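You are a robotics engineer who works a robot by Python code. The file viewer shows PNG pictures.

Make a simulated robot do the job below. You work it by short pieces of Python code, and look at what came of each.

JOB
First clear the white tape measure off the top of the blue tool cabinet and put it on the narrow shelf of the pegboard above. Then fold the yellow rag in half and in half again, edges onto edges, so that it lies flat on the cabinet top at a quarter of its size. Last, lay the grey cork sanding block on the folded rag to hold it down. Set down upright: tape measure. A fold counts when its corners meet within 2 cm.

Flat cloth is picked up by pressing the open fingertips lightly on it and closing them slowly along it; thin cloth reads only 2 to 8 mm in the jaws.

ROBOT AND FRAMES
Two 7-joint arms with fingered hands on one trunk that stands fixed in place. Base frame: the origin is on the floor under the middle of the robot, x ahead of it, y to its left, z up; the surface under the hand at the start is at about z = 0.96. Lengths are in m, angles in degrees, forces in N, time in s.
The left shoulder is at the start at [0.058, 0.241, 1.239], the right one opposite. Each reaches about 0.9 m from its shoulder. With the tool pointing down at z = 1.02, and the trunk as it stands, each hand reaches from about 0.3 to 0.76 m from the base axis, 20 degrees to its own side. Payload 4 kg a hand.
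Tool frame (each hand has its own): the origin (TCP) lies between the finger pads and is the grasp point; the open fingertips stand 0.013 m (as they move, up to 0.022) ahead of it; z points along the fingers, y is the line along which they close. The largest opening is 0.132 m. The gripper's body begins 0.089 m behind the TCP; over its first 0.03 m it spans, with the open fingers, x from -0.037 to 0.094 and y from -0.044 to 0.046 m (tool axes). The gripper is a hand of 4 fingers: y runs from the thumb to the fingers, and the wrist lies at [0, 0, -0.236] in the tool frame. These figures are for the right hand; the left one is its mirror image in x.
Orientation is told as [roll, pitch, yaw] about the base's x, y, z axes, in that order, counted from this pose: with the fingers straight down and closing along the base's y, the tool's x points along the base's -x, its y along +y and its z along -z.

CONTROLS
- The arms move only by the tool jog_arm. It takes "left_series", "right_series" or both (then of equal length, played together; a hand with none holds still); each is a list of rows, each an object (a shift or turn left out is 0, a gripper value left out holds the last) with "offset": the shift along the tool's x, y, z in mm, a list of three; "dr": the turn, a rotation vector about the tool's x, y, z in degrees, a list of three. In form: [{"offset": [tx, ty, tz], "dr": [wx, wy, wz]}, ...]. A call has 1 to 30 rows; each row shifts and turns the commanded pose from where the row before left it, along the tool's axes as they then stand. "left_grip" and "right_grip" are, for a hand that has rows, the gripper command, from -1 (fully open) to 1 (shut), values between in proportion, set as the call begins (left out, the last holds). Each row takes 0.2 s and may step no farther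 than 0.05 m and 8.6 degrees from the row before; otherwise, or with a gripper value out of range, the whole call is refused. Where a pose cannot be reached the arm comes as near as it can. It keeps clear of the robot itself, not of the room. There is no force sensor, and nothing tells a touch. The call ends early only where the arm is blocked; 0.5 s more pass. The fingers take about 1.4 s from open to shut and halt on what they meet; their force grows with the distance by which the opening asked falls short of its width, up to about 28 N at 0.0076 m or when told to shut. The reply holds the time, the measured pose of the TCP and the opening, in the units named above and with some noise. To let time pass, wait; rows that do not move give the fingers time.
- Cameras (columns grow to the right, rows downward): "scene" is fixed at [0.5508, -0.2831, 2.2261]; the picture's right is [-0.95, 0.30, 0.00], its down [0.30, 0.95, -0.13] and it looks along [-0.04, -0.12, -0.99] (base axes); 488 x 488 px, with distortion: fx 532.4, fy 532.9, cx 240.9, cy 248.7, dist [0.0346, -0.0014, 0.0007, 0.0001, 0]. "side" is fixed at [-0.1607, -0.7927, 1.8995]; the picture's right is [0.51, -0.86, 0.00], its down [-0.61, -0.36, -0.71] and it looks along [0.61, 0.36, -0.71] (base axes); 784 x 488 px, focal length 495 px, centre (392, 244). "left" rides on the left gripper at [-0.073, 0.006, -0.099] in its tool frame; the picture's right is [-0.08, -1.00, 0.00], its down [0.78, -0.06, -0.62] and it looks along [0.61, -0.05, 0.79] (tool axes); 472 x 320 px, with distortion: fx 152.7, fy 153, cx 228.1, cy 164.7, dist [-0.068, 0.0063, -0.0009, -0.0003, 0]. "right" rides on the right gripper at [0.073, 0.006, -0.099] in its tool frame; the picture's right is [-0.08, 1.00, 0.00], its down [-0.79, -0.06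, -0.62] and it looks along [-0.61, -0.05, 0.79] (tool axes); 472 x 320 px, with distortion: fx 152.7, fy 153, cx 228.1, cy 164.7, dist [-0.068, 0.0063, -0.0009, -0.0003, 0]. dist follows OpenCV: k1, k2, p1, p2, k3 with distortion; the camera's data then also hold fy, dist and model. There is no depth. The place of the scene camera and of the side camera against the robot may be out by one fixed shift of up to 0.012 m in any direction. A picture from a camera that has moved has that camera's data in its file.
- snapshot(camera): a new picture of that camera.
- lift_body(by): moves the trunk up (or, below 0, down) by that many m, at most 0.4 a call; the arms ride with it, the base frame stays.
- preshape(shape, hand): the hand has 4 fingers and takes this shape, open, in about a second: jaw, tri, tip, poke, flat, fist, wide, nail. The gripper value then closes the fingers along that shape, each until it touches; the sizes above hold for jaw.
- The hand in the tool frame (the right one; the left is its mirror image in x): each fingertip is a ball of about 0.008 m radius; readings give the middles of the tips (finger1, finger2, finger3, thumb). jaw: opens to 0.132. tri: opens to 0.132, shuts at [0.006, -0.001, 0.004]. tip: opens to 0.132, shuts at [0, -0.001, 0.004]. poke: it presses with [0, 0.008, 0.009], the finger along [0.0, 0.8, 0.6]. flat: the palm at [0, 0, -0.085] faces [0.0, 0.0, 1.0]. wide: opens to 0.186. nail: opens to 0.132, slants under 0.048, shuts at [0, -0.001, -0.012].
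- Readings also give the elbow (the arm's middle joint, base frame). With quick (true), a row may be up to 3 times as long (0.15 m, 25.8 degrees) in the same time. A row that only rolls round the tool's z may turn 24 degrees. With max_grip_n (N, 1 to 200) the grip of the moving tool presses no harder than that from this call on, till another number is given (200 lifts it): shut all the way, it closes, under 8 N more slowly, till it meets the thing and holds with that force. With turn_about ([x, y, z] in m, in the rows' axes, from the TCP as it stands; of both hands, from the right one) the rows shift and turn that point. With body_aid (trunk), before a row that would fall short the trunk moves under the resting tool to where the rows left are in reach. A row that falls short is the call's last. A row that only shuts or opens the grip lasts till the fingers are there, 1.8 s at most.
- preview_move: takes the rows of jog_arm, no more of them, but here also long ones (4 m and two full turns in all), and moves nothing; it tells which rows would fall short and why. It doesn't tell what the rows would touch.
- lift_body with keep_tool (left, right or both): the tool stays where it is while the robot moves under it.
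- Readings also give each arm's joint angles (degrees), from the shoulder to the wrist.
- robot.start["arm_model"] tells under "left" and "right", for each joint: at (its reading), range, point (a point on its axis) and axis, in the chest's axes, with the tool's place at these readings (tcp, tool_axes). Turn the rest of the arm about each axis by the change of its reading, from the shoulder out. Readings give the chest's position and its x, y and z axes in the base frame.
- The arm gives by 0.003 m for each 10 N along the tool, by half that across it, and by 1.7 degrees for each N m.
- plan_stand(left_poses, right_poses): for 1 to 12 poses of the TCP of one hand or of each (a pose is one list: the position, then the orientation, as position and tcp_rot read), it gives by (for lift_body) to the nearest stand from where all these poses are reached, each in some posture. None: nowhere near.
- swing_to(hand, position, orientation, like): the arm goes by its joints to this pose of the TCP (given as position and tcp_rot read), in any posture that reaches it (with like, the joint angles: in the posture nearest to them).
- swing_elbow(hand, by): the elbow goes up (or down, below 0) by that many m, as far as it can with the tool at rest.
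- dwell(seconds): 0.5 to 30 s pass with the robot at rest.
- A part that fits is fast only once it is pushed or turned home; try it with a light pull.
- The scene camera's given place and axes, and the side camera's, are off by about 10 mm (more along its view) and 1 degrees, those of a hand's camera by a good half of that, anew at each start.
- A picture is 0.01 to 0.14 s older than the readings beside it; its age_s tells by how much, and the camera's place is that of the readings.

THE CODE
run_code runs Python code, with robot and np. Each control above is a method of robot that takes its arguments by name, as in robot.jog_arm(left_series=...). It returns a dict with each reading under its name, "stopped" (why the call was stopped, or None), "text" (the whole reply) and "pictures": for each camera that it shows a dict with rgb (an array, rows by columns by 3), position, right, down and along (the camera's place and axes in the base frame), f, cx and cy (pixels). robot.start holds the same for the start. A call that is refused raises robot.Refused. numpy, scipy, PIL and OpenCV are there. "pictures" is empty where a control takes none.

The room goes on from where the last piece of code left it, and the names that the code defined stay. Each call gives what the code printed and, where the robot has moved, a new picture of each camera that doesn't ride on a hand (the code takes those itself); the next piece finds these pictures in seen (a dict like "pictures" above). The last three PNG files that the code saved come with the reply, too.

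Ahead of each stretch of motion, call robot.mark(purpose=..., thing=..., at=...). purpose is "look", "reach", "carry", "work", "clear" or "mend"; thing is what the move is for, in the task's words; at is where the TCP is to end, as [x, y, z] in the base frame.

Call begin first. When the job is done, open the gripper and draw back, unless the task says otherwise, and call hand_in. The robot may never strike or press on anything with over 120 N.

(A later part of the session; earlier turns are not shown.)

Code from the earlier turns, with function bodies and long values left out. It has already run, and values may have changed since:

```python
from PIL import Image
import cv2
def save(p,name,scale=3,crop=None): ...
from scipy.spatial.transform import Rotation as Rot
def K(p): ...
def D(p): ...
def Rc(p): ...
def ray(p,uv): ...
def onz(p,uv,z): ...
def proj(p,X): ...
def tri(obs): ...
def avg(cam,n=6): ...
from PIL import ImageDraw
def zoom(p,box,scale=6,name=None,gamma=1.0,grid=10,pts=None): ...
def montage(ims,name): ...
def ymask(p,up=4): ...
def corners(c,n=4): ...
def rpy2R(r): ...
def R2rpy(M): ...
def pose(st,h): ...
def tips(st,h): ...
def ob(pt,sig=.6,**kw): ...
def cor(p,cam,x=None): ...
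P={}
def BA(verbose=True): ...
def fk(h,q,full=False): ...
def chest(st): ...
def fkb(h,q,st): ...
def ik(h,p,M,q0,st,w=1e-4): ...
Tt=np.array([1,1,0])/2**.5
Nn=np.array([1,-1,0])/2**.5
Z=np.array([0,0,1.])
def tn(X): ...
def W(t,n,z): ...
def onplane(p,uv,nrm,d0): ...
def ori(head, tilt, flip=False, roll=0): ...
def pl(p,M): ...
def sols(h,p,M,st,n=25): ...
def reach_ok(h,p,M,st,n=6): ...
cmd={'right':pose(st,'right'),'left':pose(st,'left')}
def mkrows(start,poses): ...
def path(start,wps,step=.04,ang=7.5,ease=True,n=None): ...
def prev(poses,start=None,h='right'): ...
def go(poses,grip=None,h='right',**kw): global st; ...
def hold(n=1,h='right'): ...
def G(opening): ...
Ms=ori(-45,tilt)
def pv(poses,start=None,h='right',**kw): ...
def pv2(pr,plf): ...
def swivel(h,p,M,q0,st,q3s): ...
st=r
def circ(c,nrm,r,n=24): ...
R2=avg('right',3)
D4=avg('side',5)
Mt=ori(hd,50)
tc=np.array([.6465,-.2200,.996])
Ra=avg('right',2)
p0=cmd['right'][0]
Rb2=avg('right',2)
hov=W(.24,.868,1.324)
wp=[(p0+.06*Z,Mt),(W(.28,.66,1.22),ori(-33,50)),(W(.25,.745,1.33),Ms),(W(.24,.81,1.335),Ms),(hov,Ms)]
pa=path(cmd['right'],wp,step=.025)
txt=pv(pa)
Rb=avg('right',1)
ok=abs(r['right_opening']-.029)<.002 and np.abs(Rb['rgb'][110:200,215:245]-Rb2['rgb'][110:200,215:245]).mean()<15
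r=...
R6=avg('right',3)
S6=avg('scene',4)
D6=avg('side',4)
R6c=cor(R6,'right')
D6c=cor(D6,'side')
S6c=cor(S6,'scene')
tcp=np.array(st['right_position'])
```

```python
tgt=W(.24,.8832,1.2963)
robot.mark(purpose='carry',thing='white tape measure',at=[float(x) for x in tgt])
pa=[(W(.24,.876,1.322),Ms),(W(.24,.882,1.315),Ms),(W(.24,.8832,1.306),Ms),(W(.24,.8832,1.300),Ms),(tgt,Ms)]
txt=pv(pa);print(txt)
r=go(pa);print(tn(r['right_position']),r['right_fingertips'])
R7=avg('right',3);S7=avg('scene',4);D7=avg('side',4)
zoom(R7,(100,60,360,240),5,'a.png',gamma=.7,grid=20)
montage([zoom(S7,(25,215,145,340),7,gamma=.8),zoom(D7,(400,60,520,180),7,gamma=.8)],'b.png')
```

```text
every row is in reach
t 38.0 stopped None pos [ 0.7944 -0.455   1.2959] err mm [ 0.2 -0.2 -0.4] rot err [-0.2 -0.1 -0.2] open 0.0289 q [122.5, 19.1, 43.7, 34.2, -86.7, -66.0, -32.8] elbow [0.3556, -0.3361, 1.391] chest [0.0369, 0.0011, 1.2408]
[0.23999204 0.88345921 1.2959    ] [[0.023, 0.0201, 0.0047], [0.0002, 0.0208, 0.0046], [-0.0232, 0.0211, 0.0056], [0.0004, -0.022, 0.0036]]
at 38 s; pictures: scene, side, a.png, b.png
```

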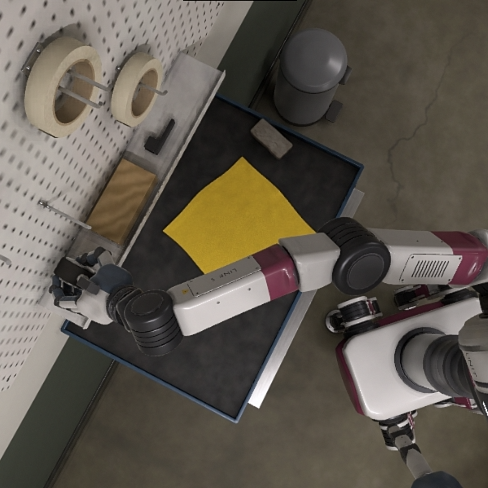

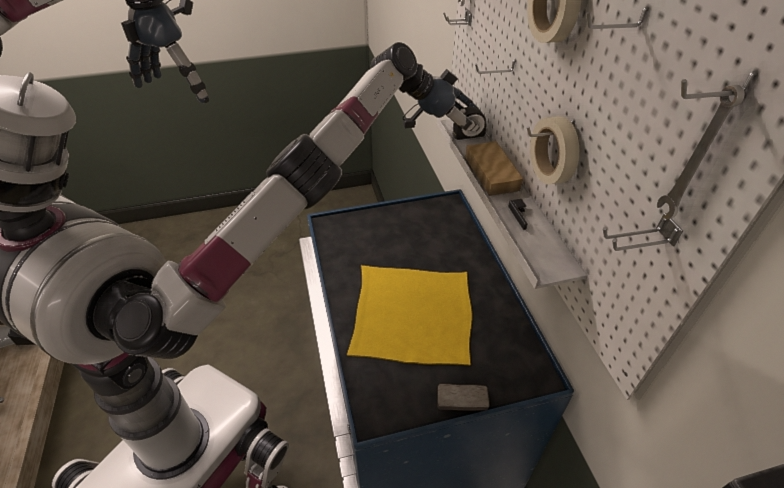

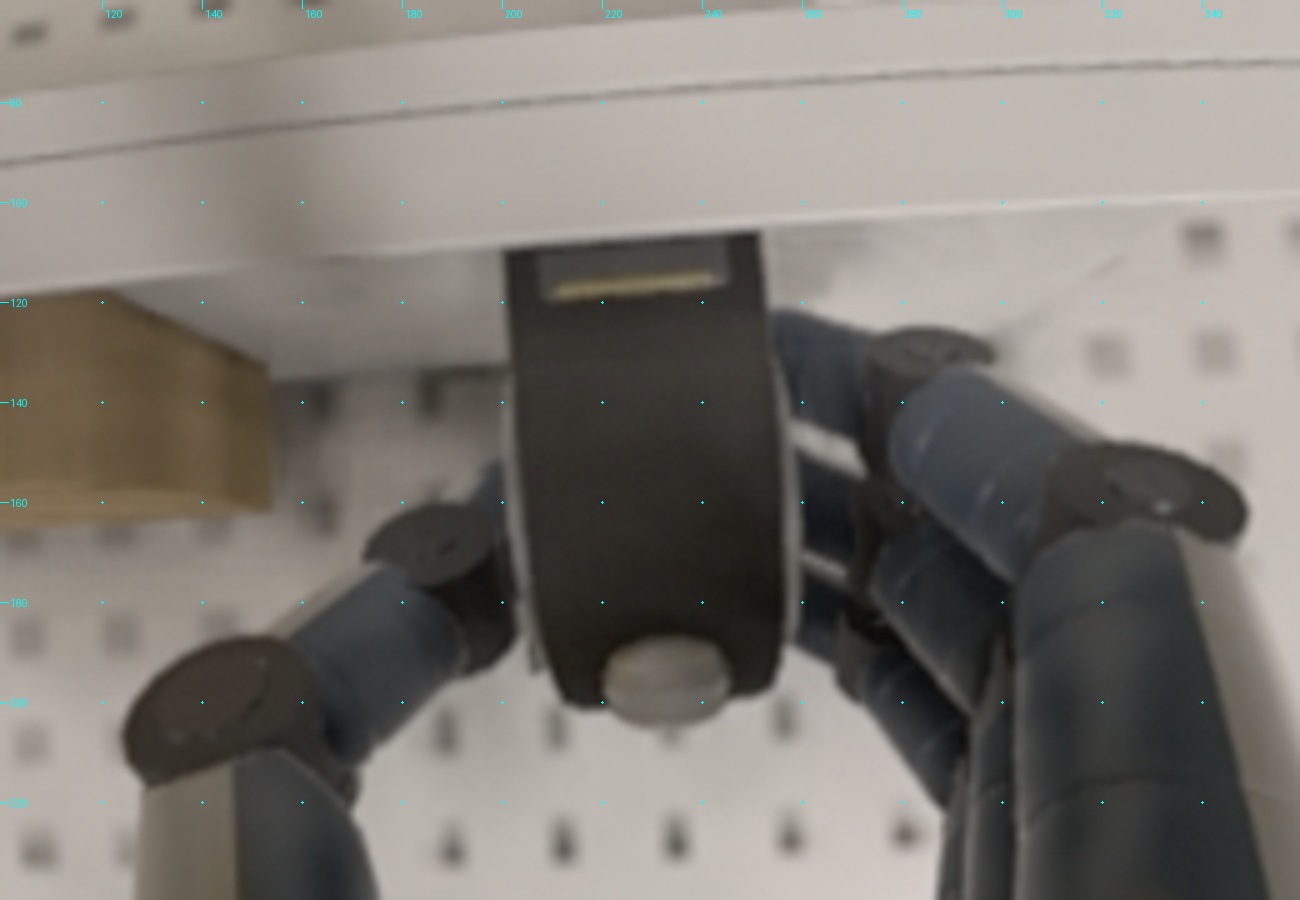

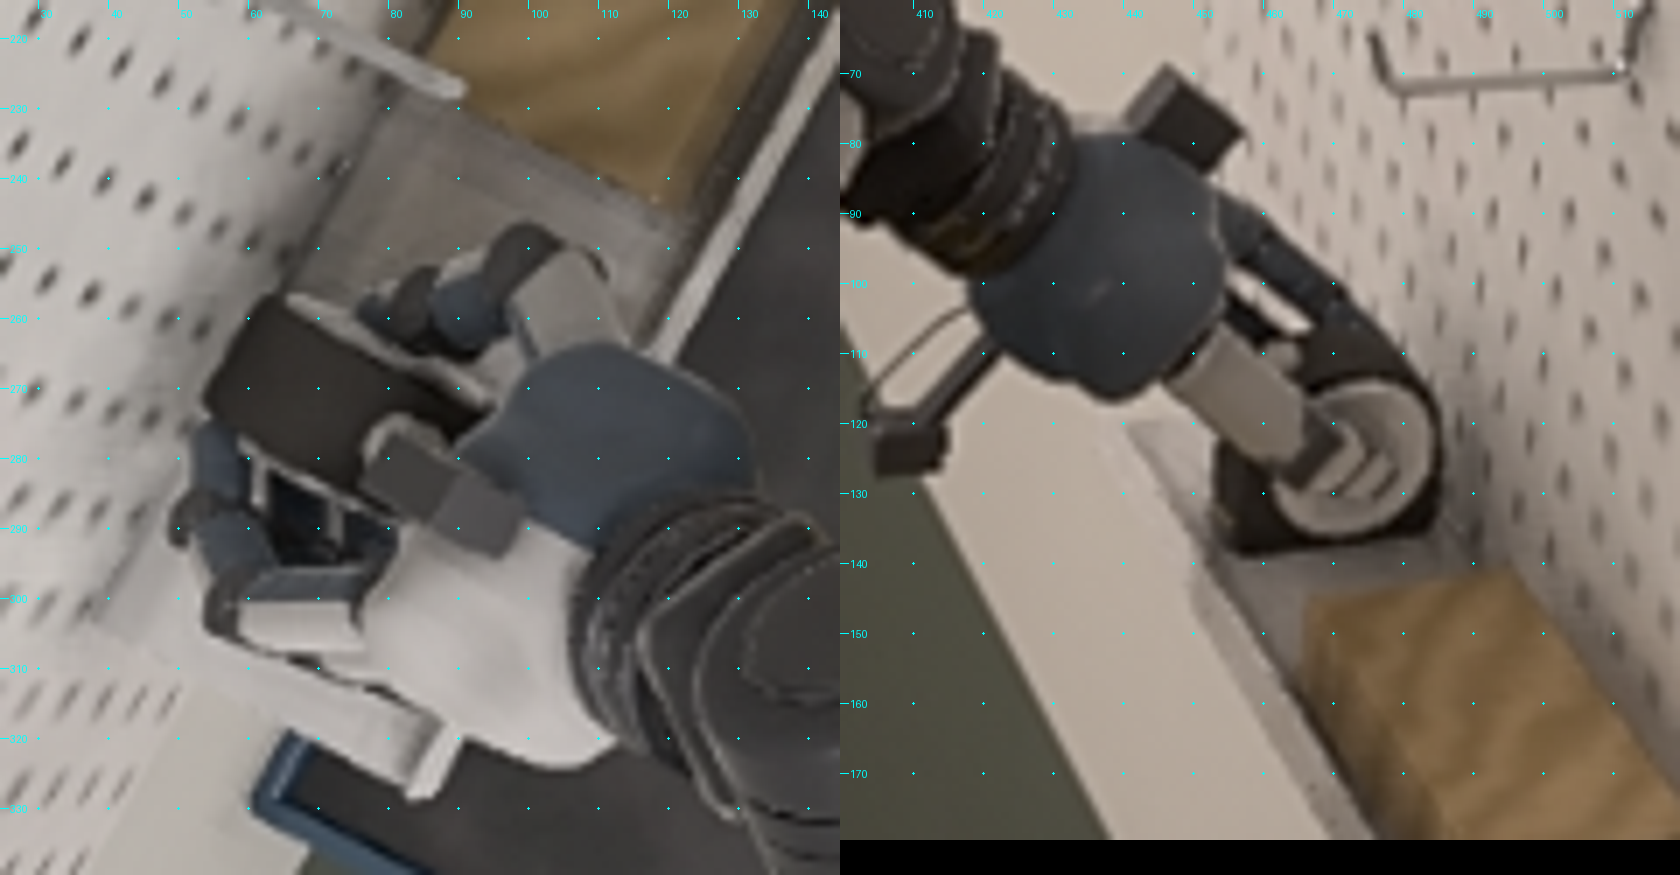

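```python
back=W(.235,.76,1.345)
robot.mark(purpose='clear',thing='white tape measure',at=[float(x) for x in back])
r=go(hold(1),grip=G(.06));print(r['right_fingertips'])
pa=path(cmd['right'],[(W(.24,.85,1.322),Ms),(back,Ms)],step=.035);print(pv(pa))
r=go(pa)
R8=avg('right',3);S8=avg('scene',4);D8=avg('side',4)
zoom(R8,(100,40,360,240),5,'a.png',gamma=.7,grid=20)
montage([zoom(S8,(25,215,145,340),7,gamma=.8),zoom(D8,(400,60,520,180),7,gamma=.8)],'b.png')
```

```text
t 39.3 stopped None pos [ 0.7944 -0.4549  1.2959] err mm [ 0.2 -0.1 -0.4] rot err [-0.2 -0.1 -0.2] open 0.0592 q [122.3, 19.0, 43.8, 33.8, -86.6, -66.0, -33.0] elbow [0.3532, -0.3341, 1.3888] chest [0.0366, 0.0012, 1.2409]
[[0.0229, 0.038, 0.0049], [-0.0001, 0.037, 0.0047], [-0.0233, 0.0371, 0.0057], [-0.0007, -0.0383, 0.0034]]
every row is in reach
t 41.0 stopped None pos [ 0.7023 -0.3701  1.3442] err mm [-1.3  1.1 -0.8] rot err [-0.2 -0.1 -0.2] open 0.0595 q [141.6, 24.1, 43.2, 69.4, -90.5, -76.1, -12.7] elbow [0.2816, -0.3629, 1.4716] chest [0.0366, 0.0012, 1.2411]
at 41 s; pictures: scene, side, a.png, b.png
```

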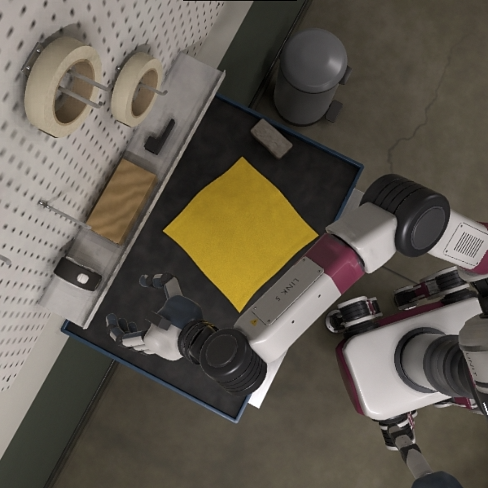

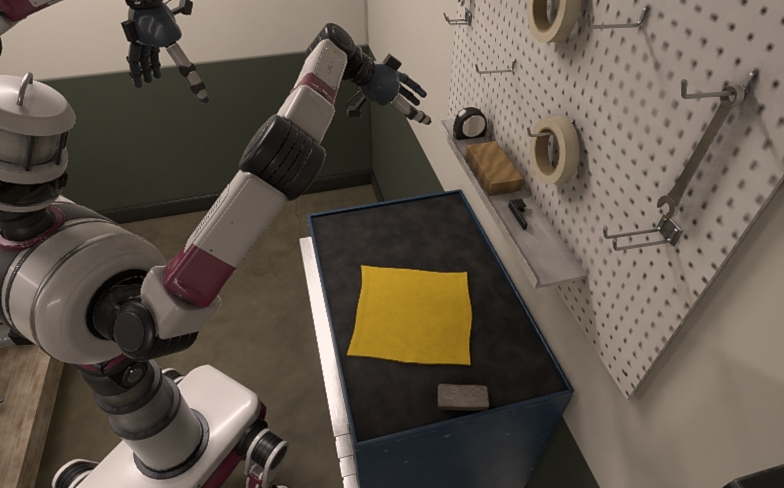

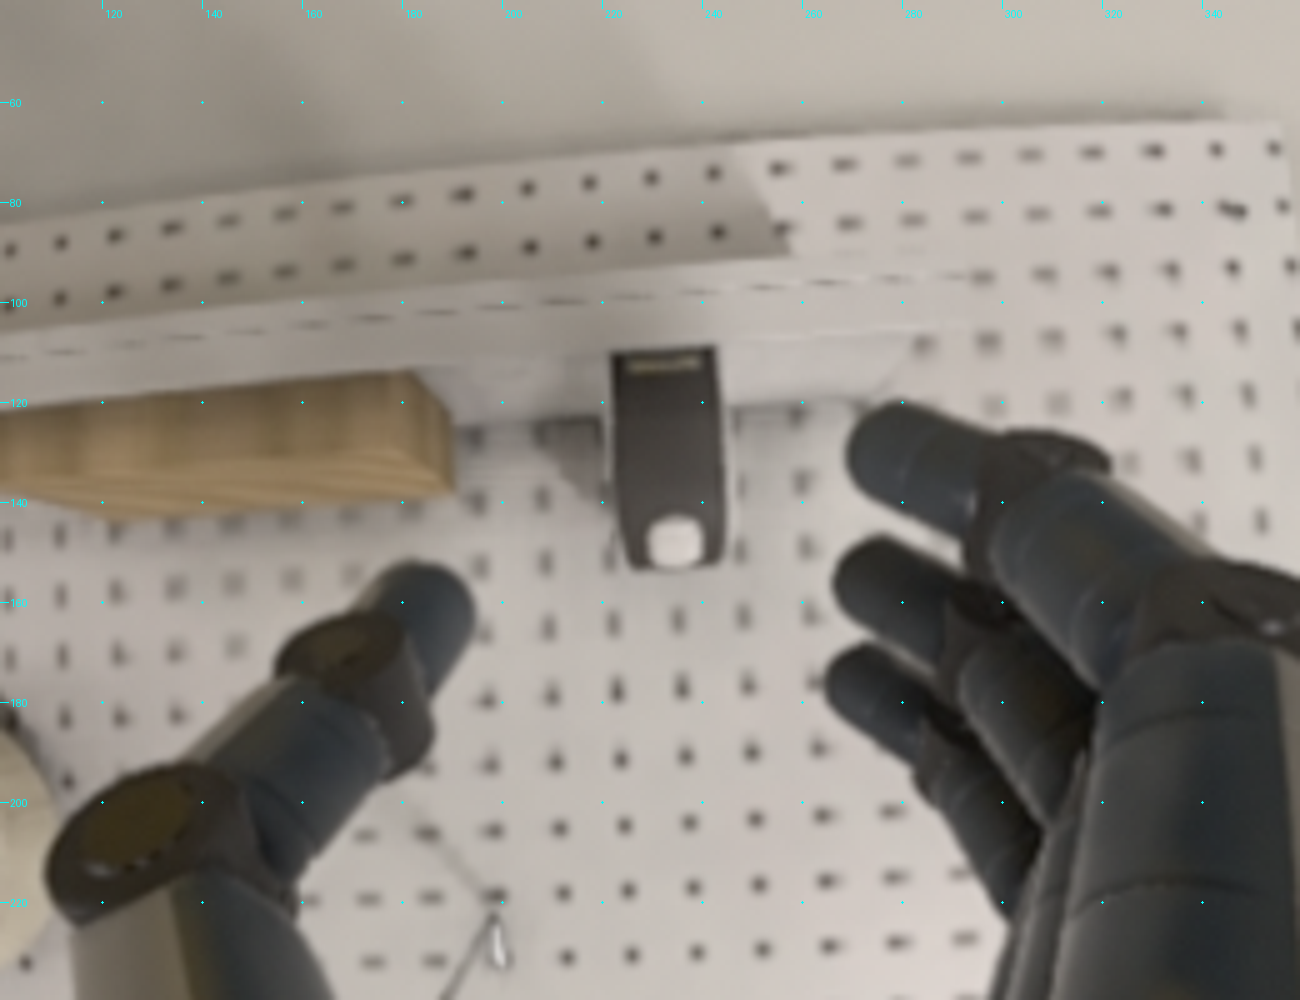

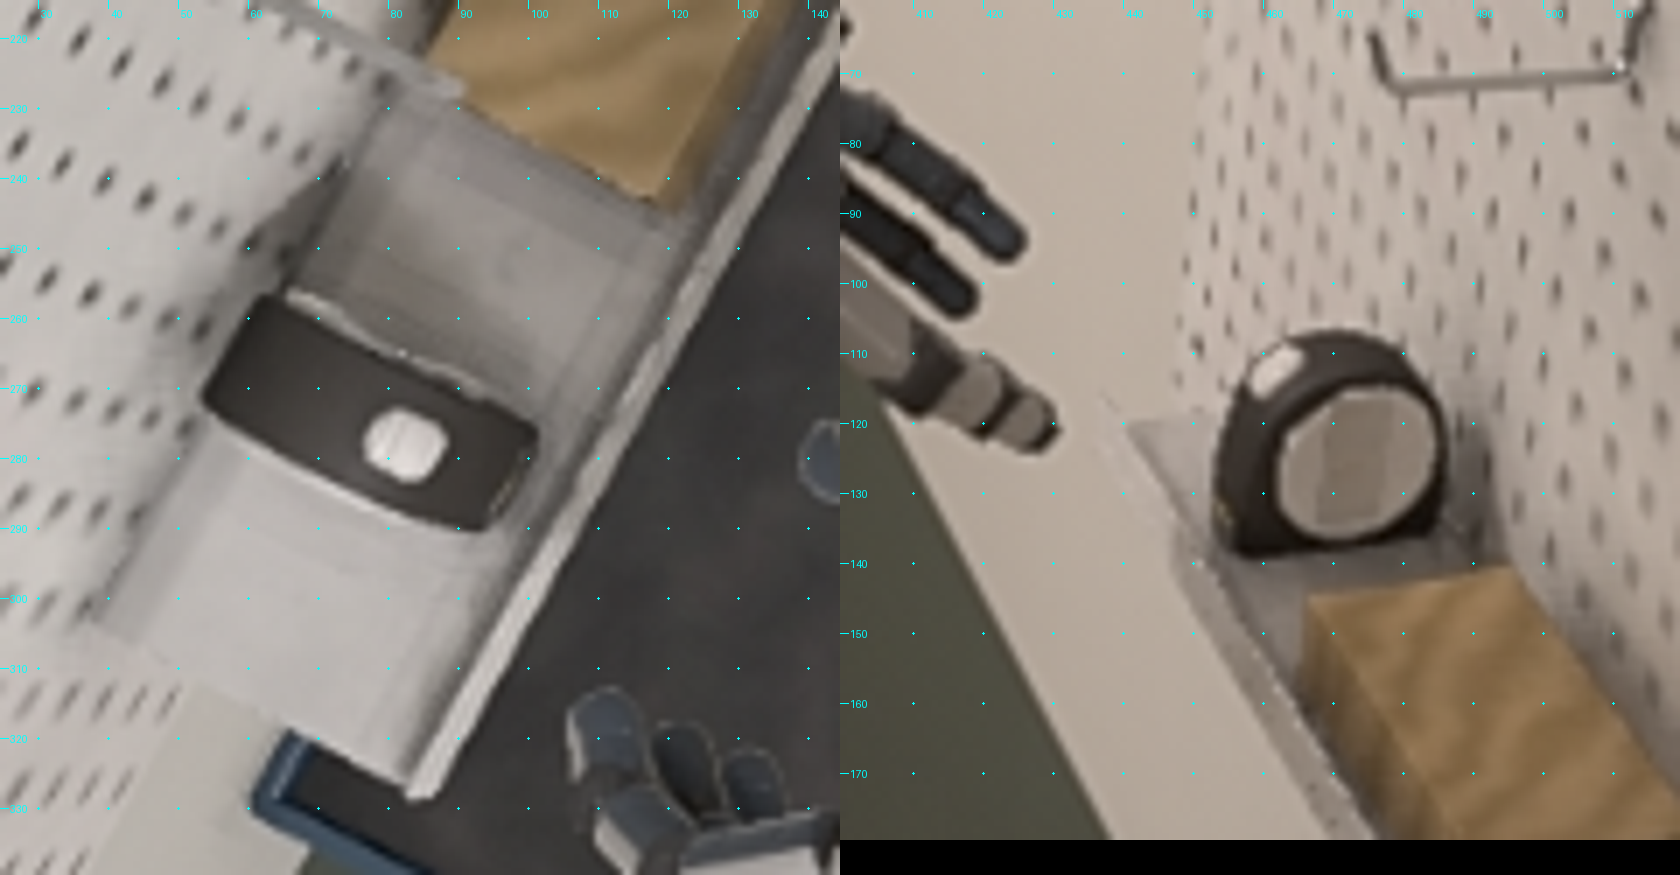

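```python
import shutil,os,importlib.util
print(shutil.which('gcc'),shutil.which('cc'),os.cpu_count(),importlib.util.find_spec('numba'),importlib.util.find_spec('matplotlib'))
S9=avg('scene',10);D9=avg('side',10)
S9c=cor(S9,'scene');D9c=cor(D9,'side')
cen=np.mean([P[k] for k in 'ABCE'],0)
e1=P['B']-P['A']+P['C']-P['E'];e1[2]=0;e1/=np.linalg.norm(e1);e2=np.cross(e1,Z)
def rg(X): X=np.asarray(X)-cen*np.array([1,1,0]);return np.stack([X@e1,X@e2,X@Z],-1)
def RW(a,b,z): return cen*np.array([1,1,0])+a*e1+b*e2+z*Z
print(cen,e1,[rg(P[k]).round(4) for k in 'ABCE'])
def ortho(pc,z=.9635,half=.2,res=.0005,c=(0,0),gamma=.8,grid=True):
    n=int(2*half/res);a=(np.arange(n)+.5)*res-half
    A,B=np.meshgrid(a+c[0],a+c[1]);X=cen*np.array([1,1,0])+A[...,None]*e1+B[...,None]*e2+z*Z
    uv=proj(pc,X.reshape(-1,3)).reshape(n,n,2).astype(np.float32)
    im=cv2.remap(np.asarray(pc['rgb'],np.float32),uv[...,0],uv[...,1],cv2.INTER_CUBIC)
    im=Image.fromarray((255*(np.clip(im,0,255)/255)**gamma).astype(np.uint8));d=ImageDraw.Draw(im)
    if grid:
        for u in np.arange(-.4,.401,.02):
            x=(u-c[0]+half)/res;y=(u-c[1]+half)/res
            d.text((x-8,2),'%d'%round(u*100),fill='cyan');d.text((2,y-5),'%d'%round(u*100),fill='cyan')
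            for v in np.arange(-.4,.401,.02):
                y=(v-c[1]+half)/res;d.ellipse([x-1,y-1,x+1,y+1],fill='cyan')
    return im
montage([ortho(S9c,half=.18,res=.0004),ortho(D9c,half=.18,res=.0004)],'a.png')
zoom(R2,(0,120,180,175),9,'b.png',gamma=.8)
R2c=cor(R2,'right');print([onplane(R2c,uv,np.array([.5,-.866,0]),P['B']@[.5,-.866,0]).round(4) for uv in[(75,133.5),(75,137.5)]])
```

```text
None None 2 None None
[ 0.47820771 -0.48399058  0.96336908] [0.89512643 0.44581238 0.        ] [array([-0.13  , -0.1337,  0.9633]), array([ 0.134 , -0.1346,  0.9632]), array([0.1302, 0.1346, 0.9636]), array([-0.1342,  0.1337,  0.9634])]
[array([ 0.5363, -0.3049,  0.9614]), array([ 0.5363, -0.3049,  0.9656])]
at 41 s; pictures: a.png, b.png
```

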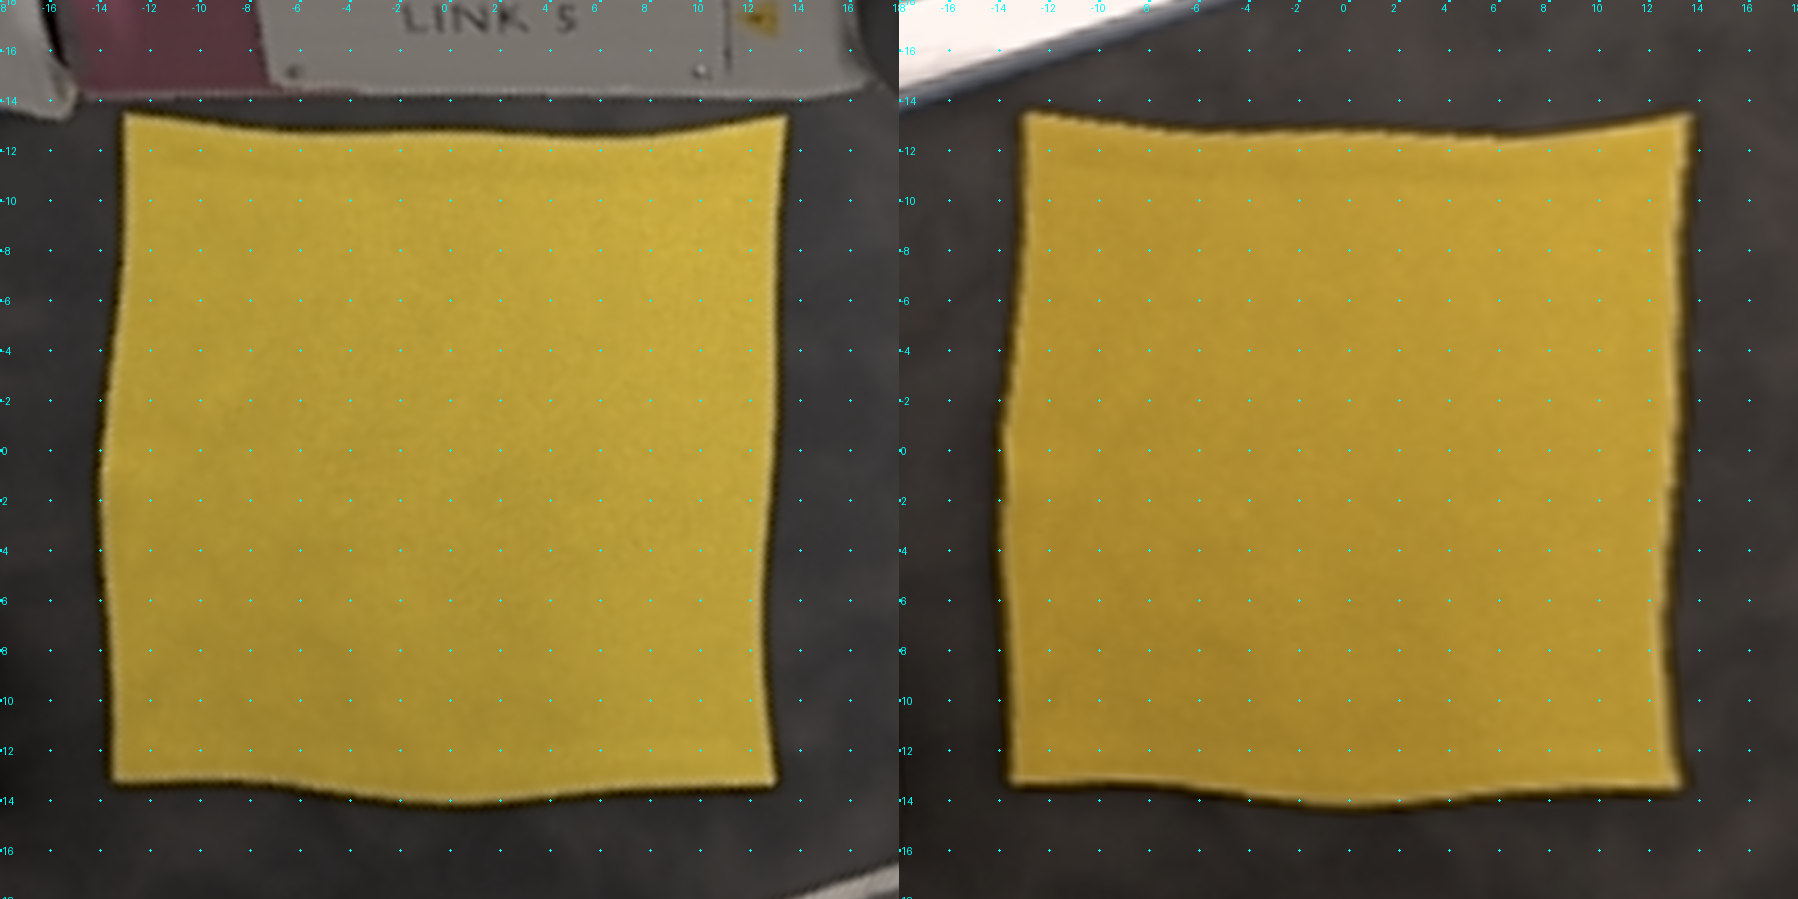

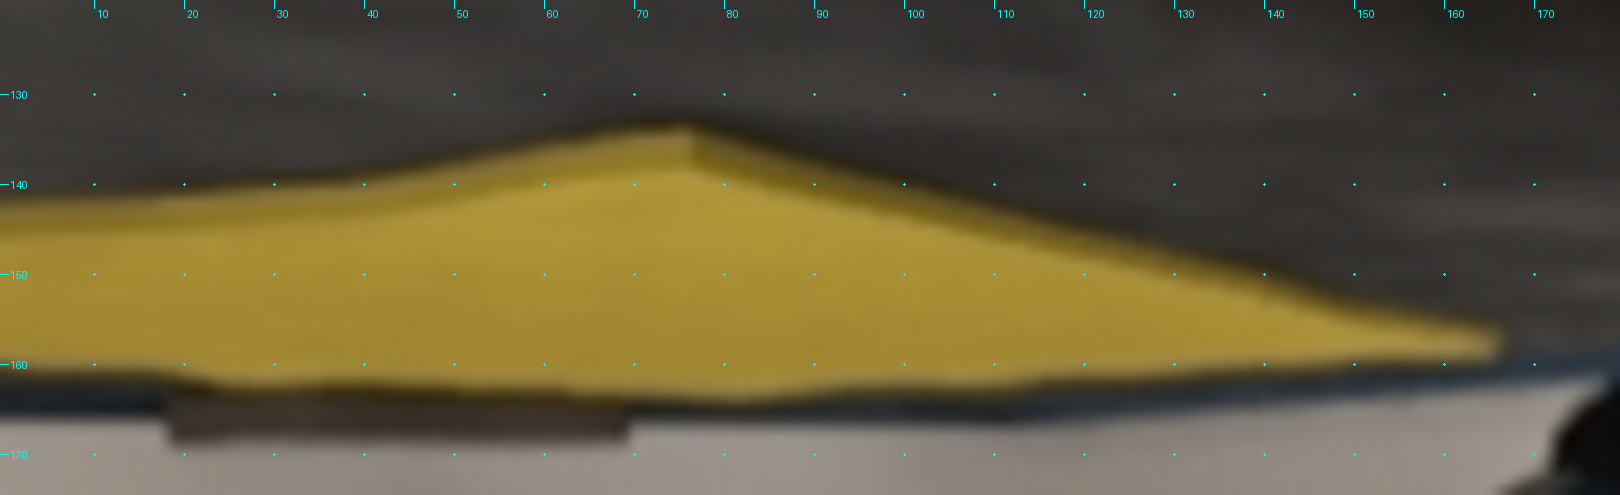

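```python
H2=np.degrees(np.arctan2(e2[1],e2[0]));H1=np.degrees(np.arctan2(e1[1],e1[0]))
def lean(M,sdir,deg):
    # wrist leans toward sdir by deg
    return Rot.from_rotvec(np.cross(Z,sdir)*np.radians(deg)).as_matrix()@M
M1=ori(H2,0)
hov1=RW(.092,0,1.005)
pa=path(cmd['right'],[(RW(.12,-.03,1.16),ori(-56,18)),(RW(.092,0,1.05),M1),(hov1,M1)],step=.04)
arc=[(RW(.092,0,.976),M1)]+[(RW(.09*np.cos(t),0,.98+.09*np.sin(t)),lean(M1,-e1,45*t/np.pi)) for t in np.linspace(.4,np.pi,6)]+[(RW(-.17,0,1.02),lean(M1,-e1,45))]
txt=pv(pa+arc);print(len(pa),txt)
if txt.startswith('every'):
    robot.mark(purpose='reach',thing='yellow rag',at=[float(x) for x in RW(.092,0,.976)])
    r=go(pa,grip=G(.05));print(r['right_fingertips'])
    R10=avg('right',4);S10=avg('scene',3);D10=avg('side',3);L10=avg('left',3);st10=st
    zoom(R10,(0,0,472,320),3,'a.png',gamma=.8,grid=20,pts=proj(cor(R10,'right'),[P[k] for k in 'ABCE']+[RW(.125,b,.9654) for b in(-.023,0,.023)]+[RW(.057,0,.9654)]))
    zoom(L10,(272,0,472,160),6,'b.png',gamma=.8,grid=20)
```

```text
12 every row is in reach
t 43.9 stopped None pos [ 0.5597 -0.4428  1.0058] err mm [-0.9  0.2  0.8] rot err [ 0.1 -0.   0.1] open 0.049 q [122.7, 52.7, 40.6, 81.3, -67.0, -70.5, -10.1] elbow [0.2617, -0.5034, 1.3364] chest [0.0368, 0.0008, 1.2407]
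[[0.0225, 0.0336, 0.0048], [0.0007, 0.0332, 0.0052], [-0.0231, 0.0332, 0.0055], [0.0001, -0.0337, 0.0045]]
at 44 s; pictures: scene, side, a.png, b.png
```

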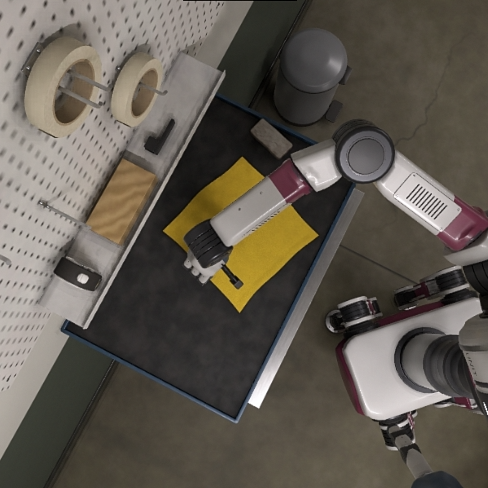

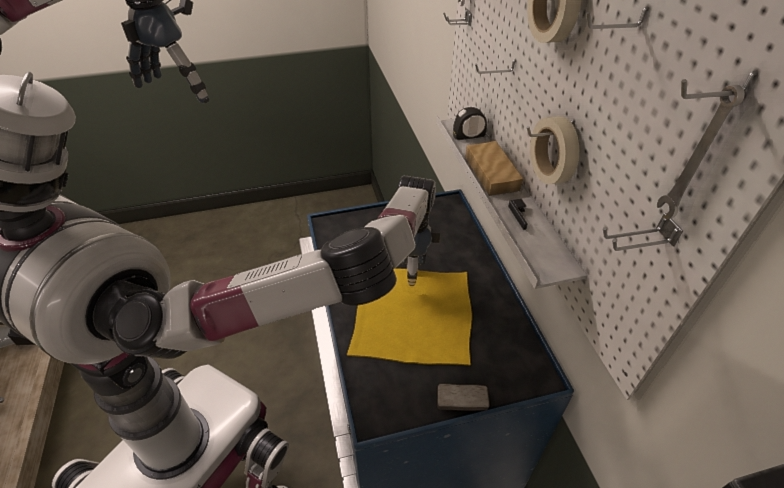

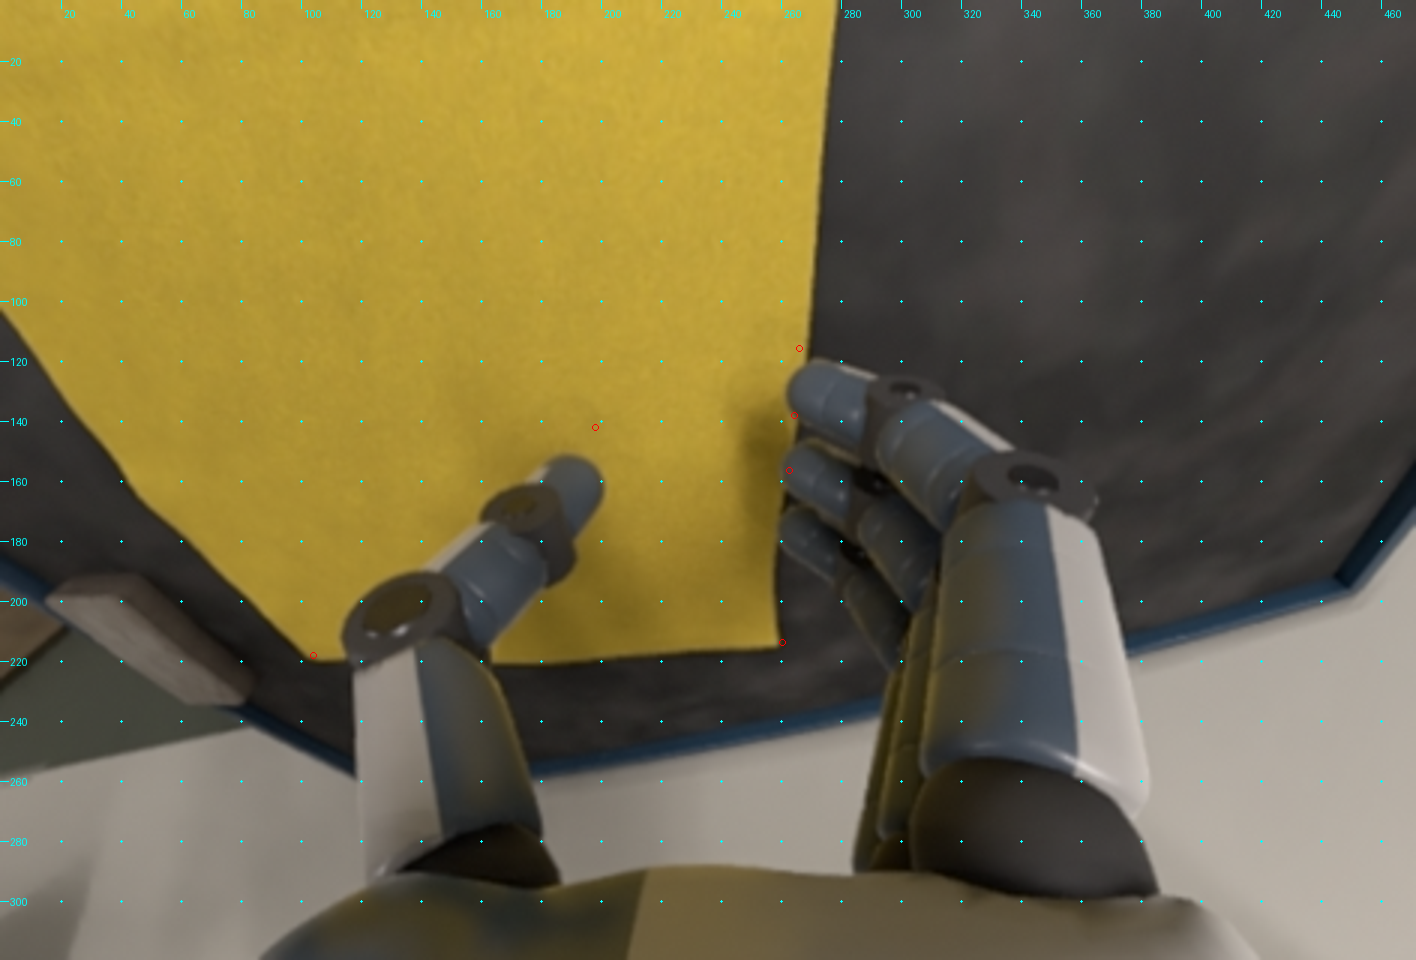

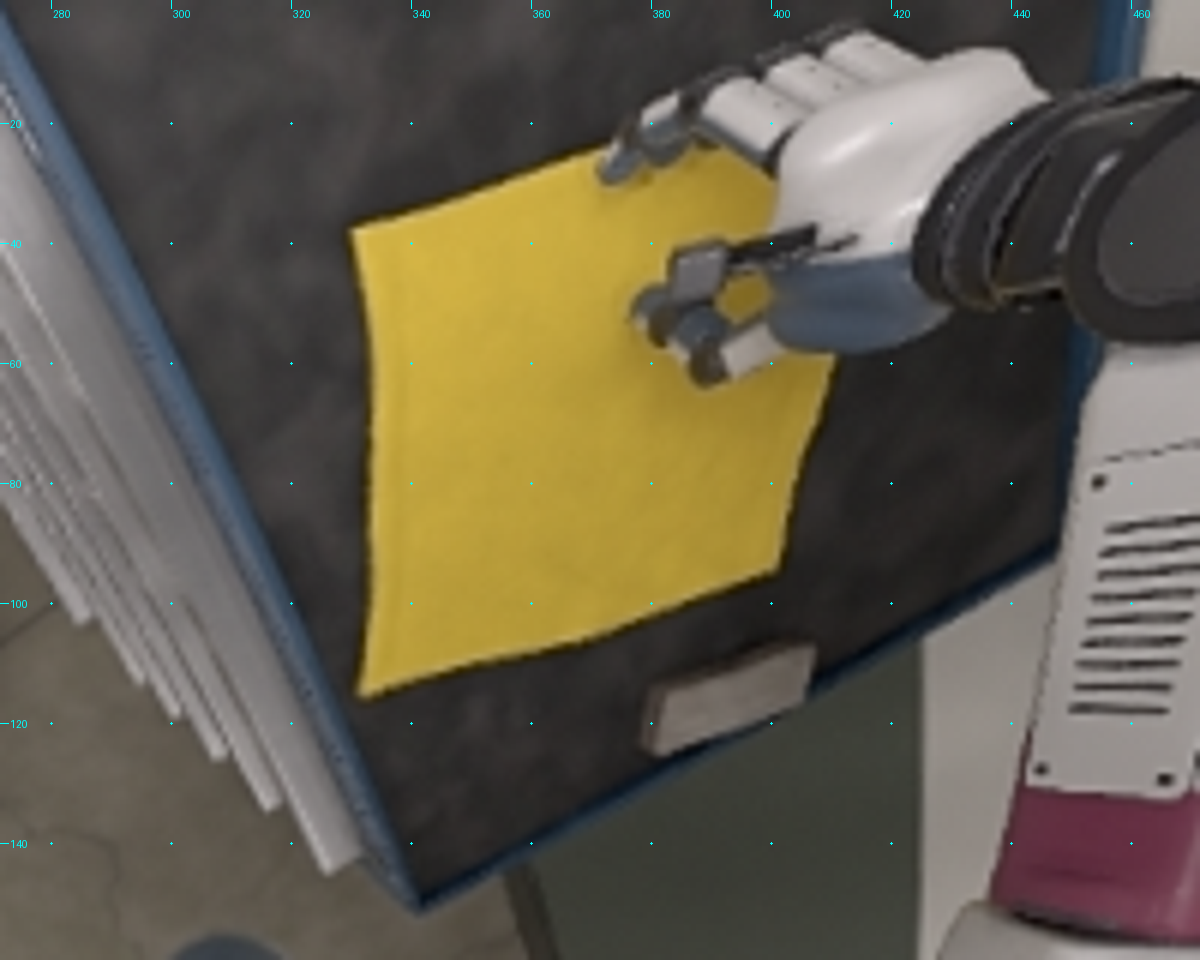

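```python
def tipz(r):
    t=tips(r,'right');return rg(t).round(4).tolist()
pin1=RW(.0905,0,.9748)
r=go([(RW(.091,0,.992),M1),(RW(.0905,0,.982),M1),(RW(.0905,0,.977),M1),(pin1,M1)]);print(r['right_fingertips'],tipz(r))
Ra=avg('right',2)
robot.mark(purpose='work',thing='yellow rag',at=[float(x) for x in pin1])
r=go(hold(1),grip=G(.032),max_grip_n=7);print(r['right_fingertips'],tipz(r))
Rb=avg('right',2)
montage([zoom(x,(130,40,330,240),4,gamma=.9,grid=20) for x in(Ra,Rb)],'a.png')
zoom(avg('left',2),(300,0,440,130),7,'b.png',gamma=.9,grid=20)
```

```text
t 45.1 stopped None pos [ 0.559  -0.4429  0.9785] err mm [-0.2  0.7  3.7] rot err [ 0.2 -0.2  0.1] open 0.0493 q [119.9, 52.5, 39.6, 81.3, -67.4, -66.8, -10.0] elbow [0.2639, -0.5029, 1.3256] chest [0.0365, 0.0011, 1.2408]
[[0.0234, 0.0322, 0.0051], [0.0, 0.0319, 0.0052], [-0.0228, 0.0327, 0.005], [0.0001, -0.0337, 0.0045]] [[0.1228, -0.0242, 0.9736], [0.1226, -0.0008, 0.9735], [0.1234, 0.022, 0.9736], [0.057, -0.0008, 0.9738]]
t 45.8 stopped None pos [ 0.5593 -0.443   0.9786] err mm [0.1 0.6 3.8] rot err [ 0.2 -0.2  0.1] open 0.037 q [119.9, 52.5, 39.6, 81.3, -67.4, -66.8, -10.0] elbow [0.265, -0.5033, 1.3234] chest [0.0365, 0.0011, 1.2407]
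[[0.0236, 0.0258, 0.0051], [0.0003, 0.0249, 0.0053], [-0.0224, 0.0265, 0.0057], [0.0003, -0.0291, 0.0032]] [[0.1166, -0.0242, 0.9737], [0.1158, -0.0009, 0.9734], [0.1174, 0.0218, 0.973], [0.0618, -0.0008, 0.9752]]
at 46 s; pictures: scene, side, a.png, b.png
```

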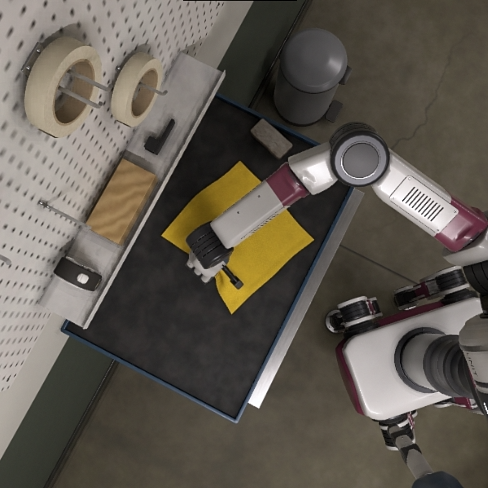

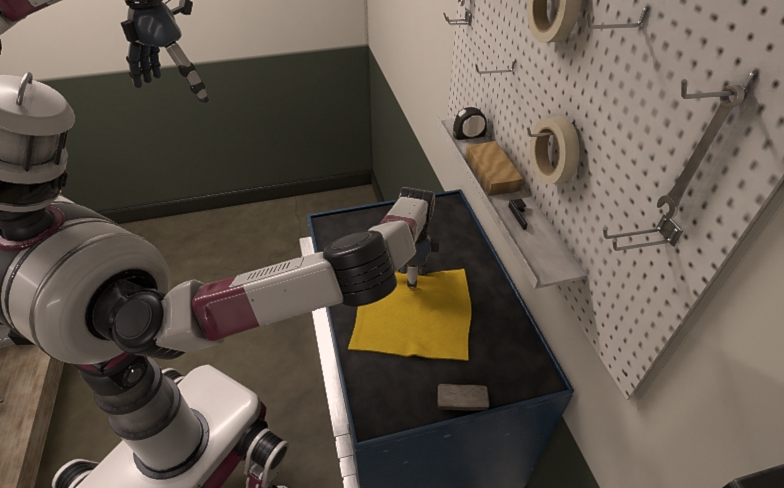

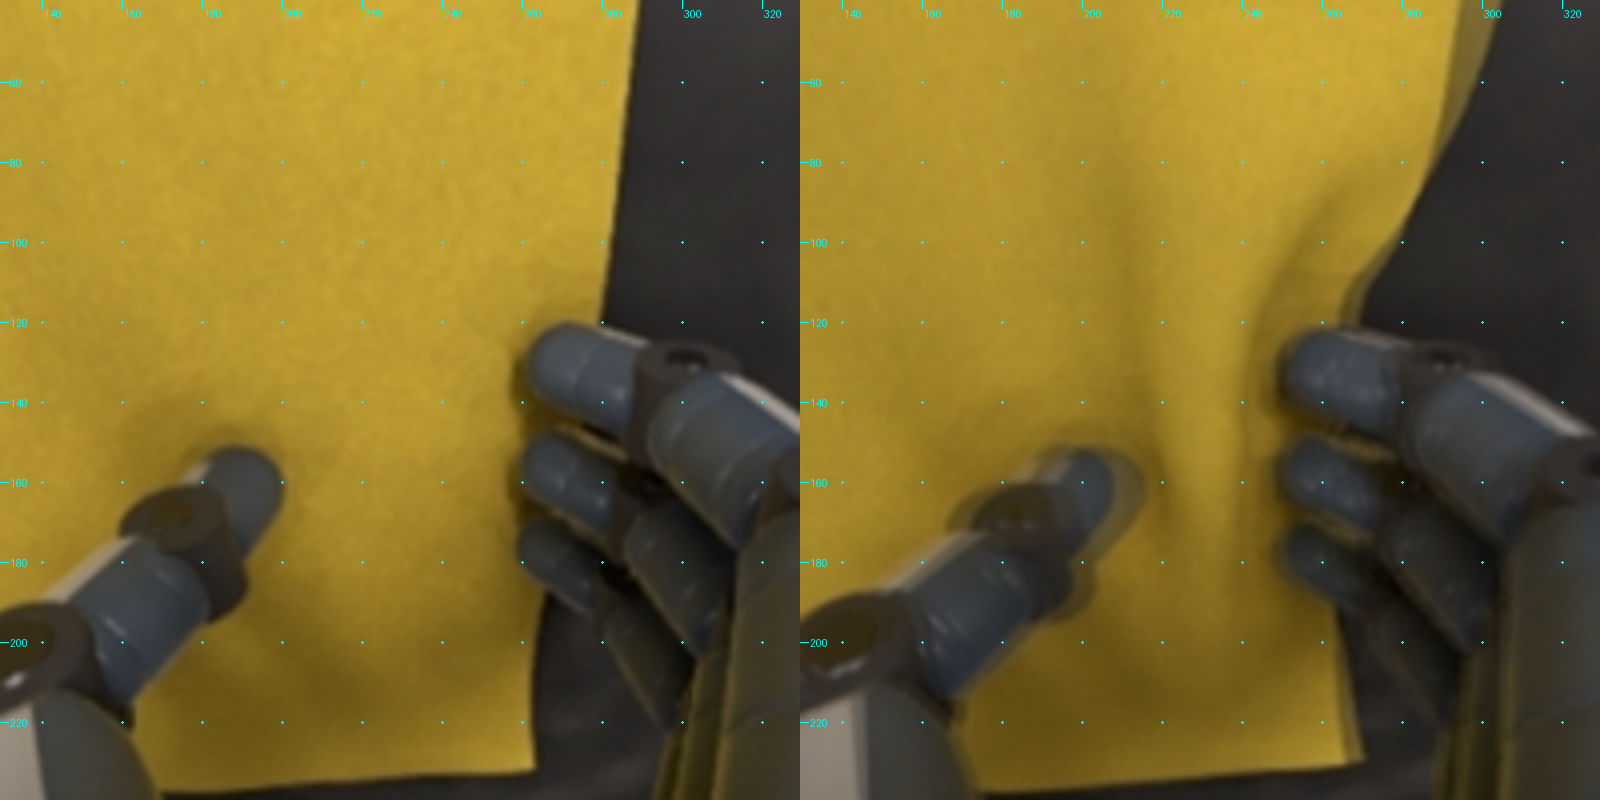

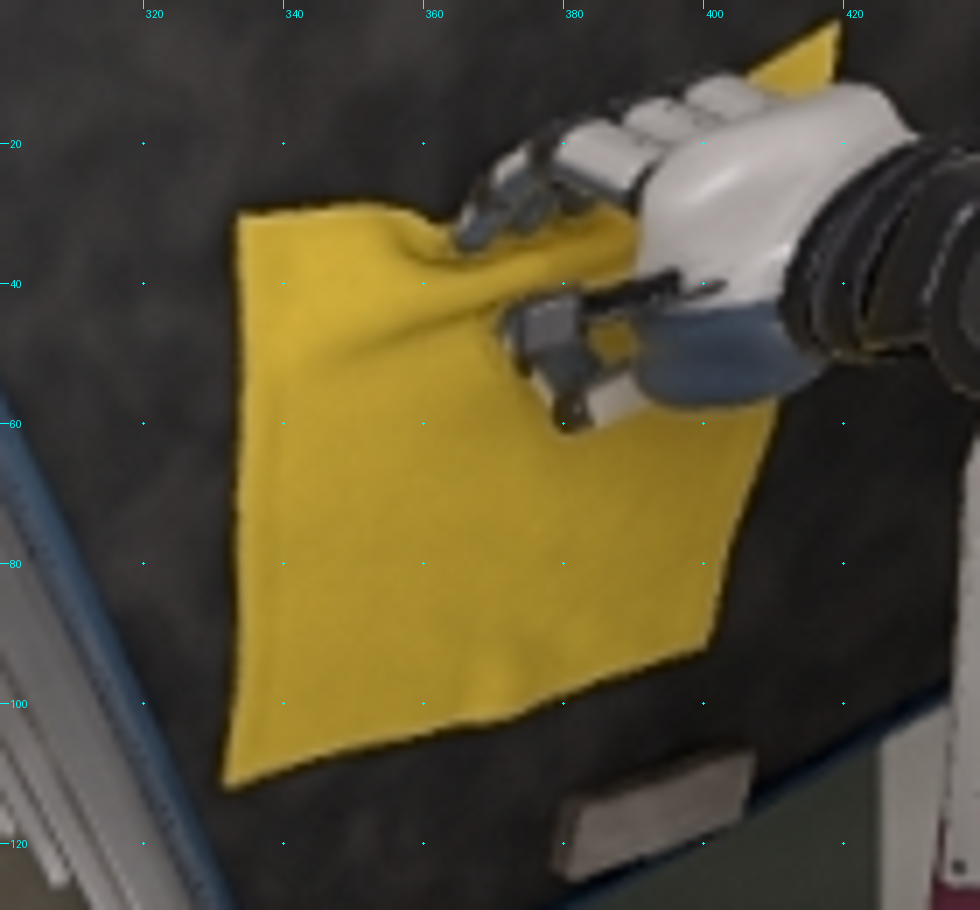

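```python
r=go([(pin1+.0005*Z*i,M1) for i in(1,2,3,3,3)],grip=G(.001));print(r['right_fingertips'],tipz(r))
def look(box=(100,20,360,260),sc=4,n=2):
    global Rn,Sn,Dn,Ln
    avg('right',1)
    Rn=avg('right',n);Sn=avg('scene',n);Dn=avg('side',n);Ln=avg('left',n)
    zoom(Rn,box,sc,'a.png',gamma=.9,grid=20)
    montage([zoom(Ln,(300,0,440,140),6,gamma=.9,grid=20),zoom(Dn,(325,235,495,405),5,gamma=.8,grid=20)],'b.png')
    ortho(cor(Sn,'scene'),z=.966,half=.2,res=.0004).save('c.png')
look()
```

```text
t 48.0 stopped None pos [ 0.5592 -0.443   0.9782] err mm [-0.   0.6  1.9] rot err [ 0.2 -0.1  0.1] open 0.0158 q [119.9, 52.4, 39.5, 81.3, -67.4, -66.8, -10.0] elbow [0.2667, -0.5031, 1.3272] chest [0.0368, 0.001, 1.2407]
[[0.0236, 0.0135, 0.0047], [0.0003, 0.0123, 0.004], [-0.0233, 0.0132, 0.0038], [-0.0004, -0.0129, 0.001]] [[0.1042, -0.0242, 0.9736], [0.1031, -0.0009, 0.9742], [0.104, 0.0227, 0.9744], [0.0779, -0.0002, 0.9772]]
at 48 s; pictures: scene, side, a.png, b.png, c.png
```

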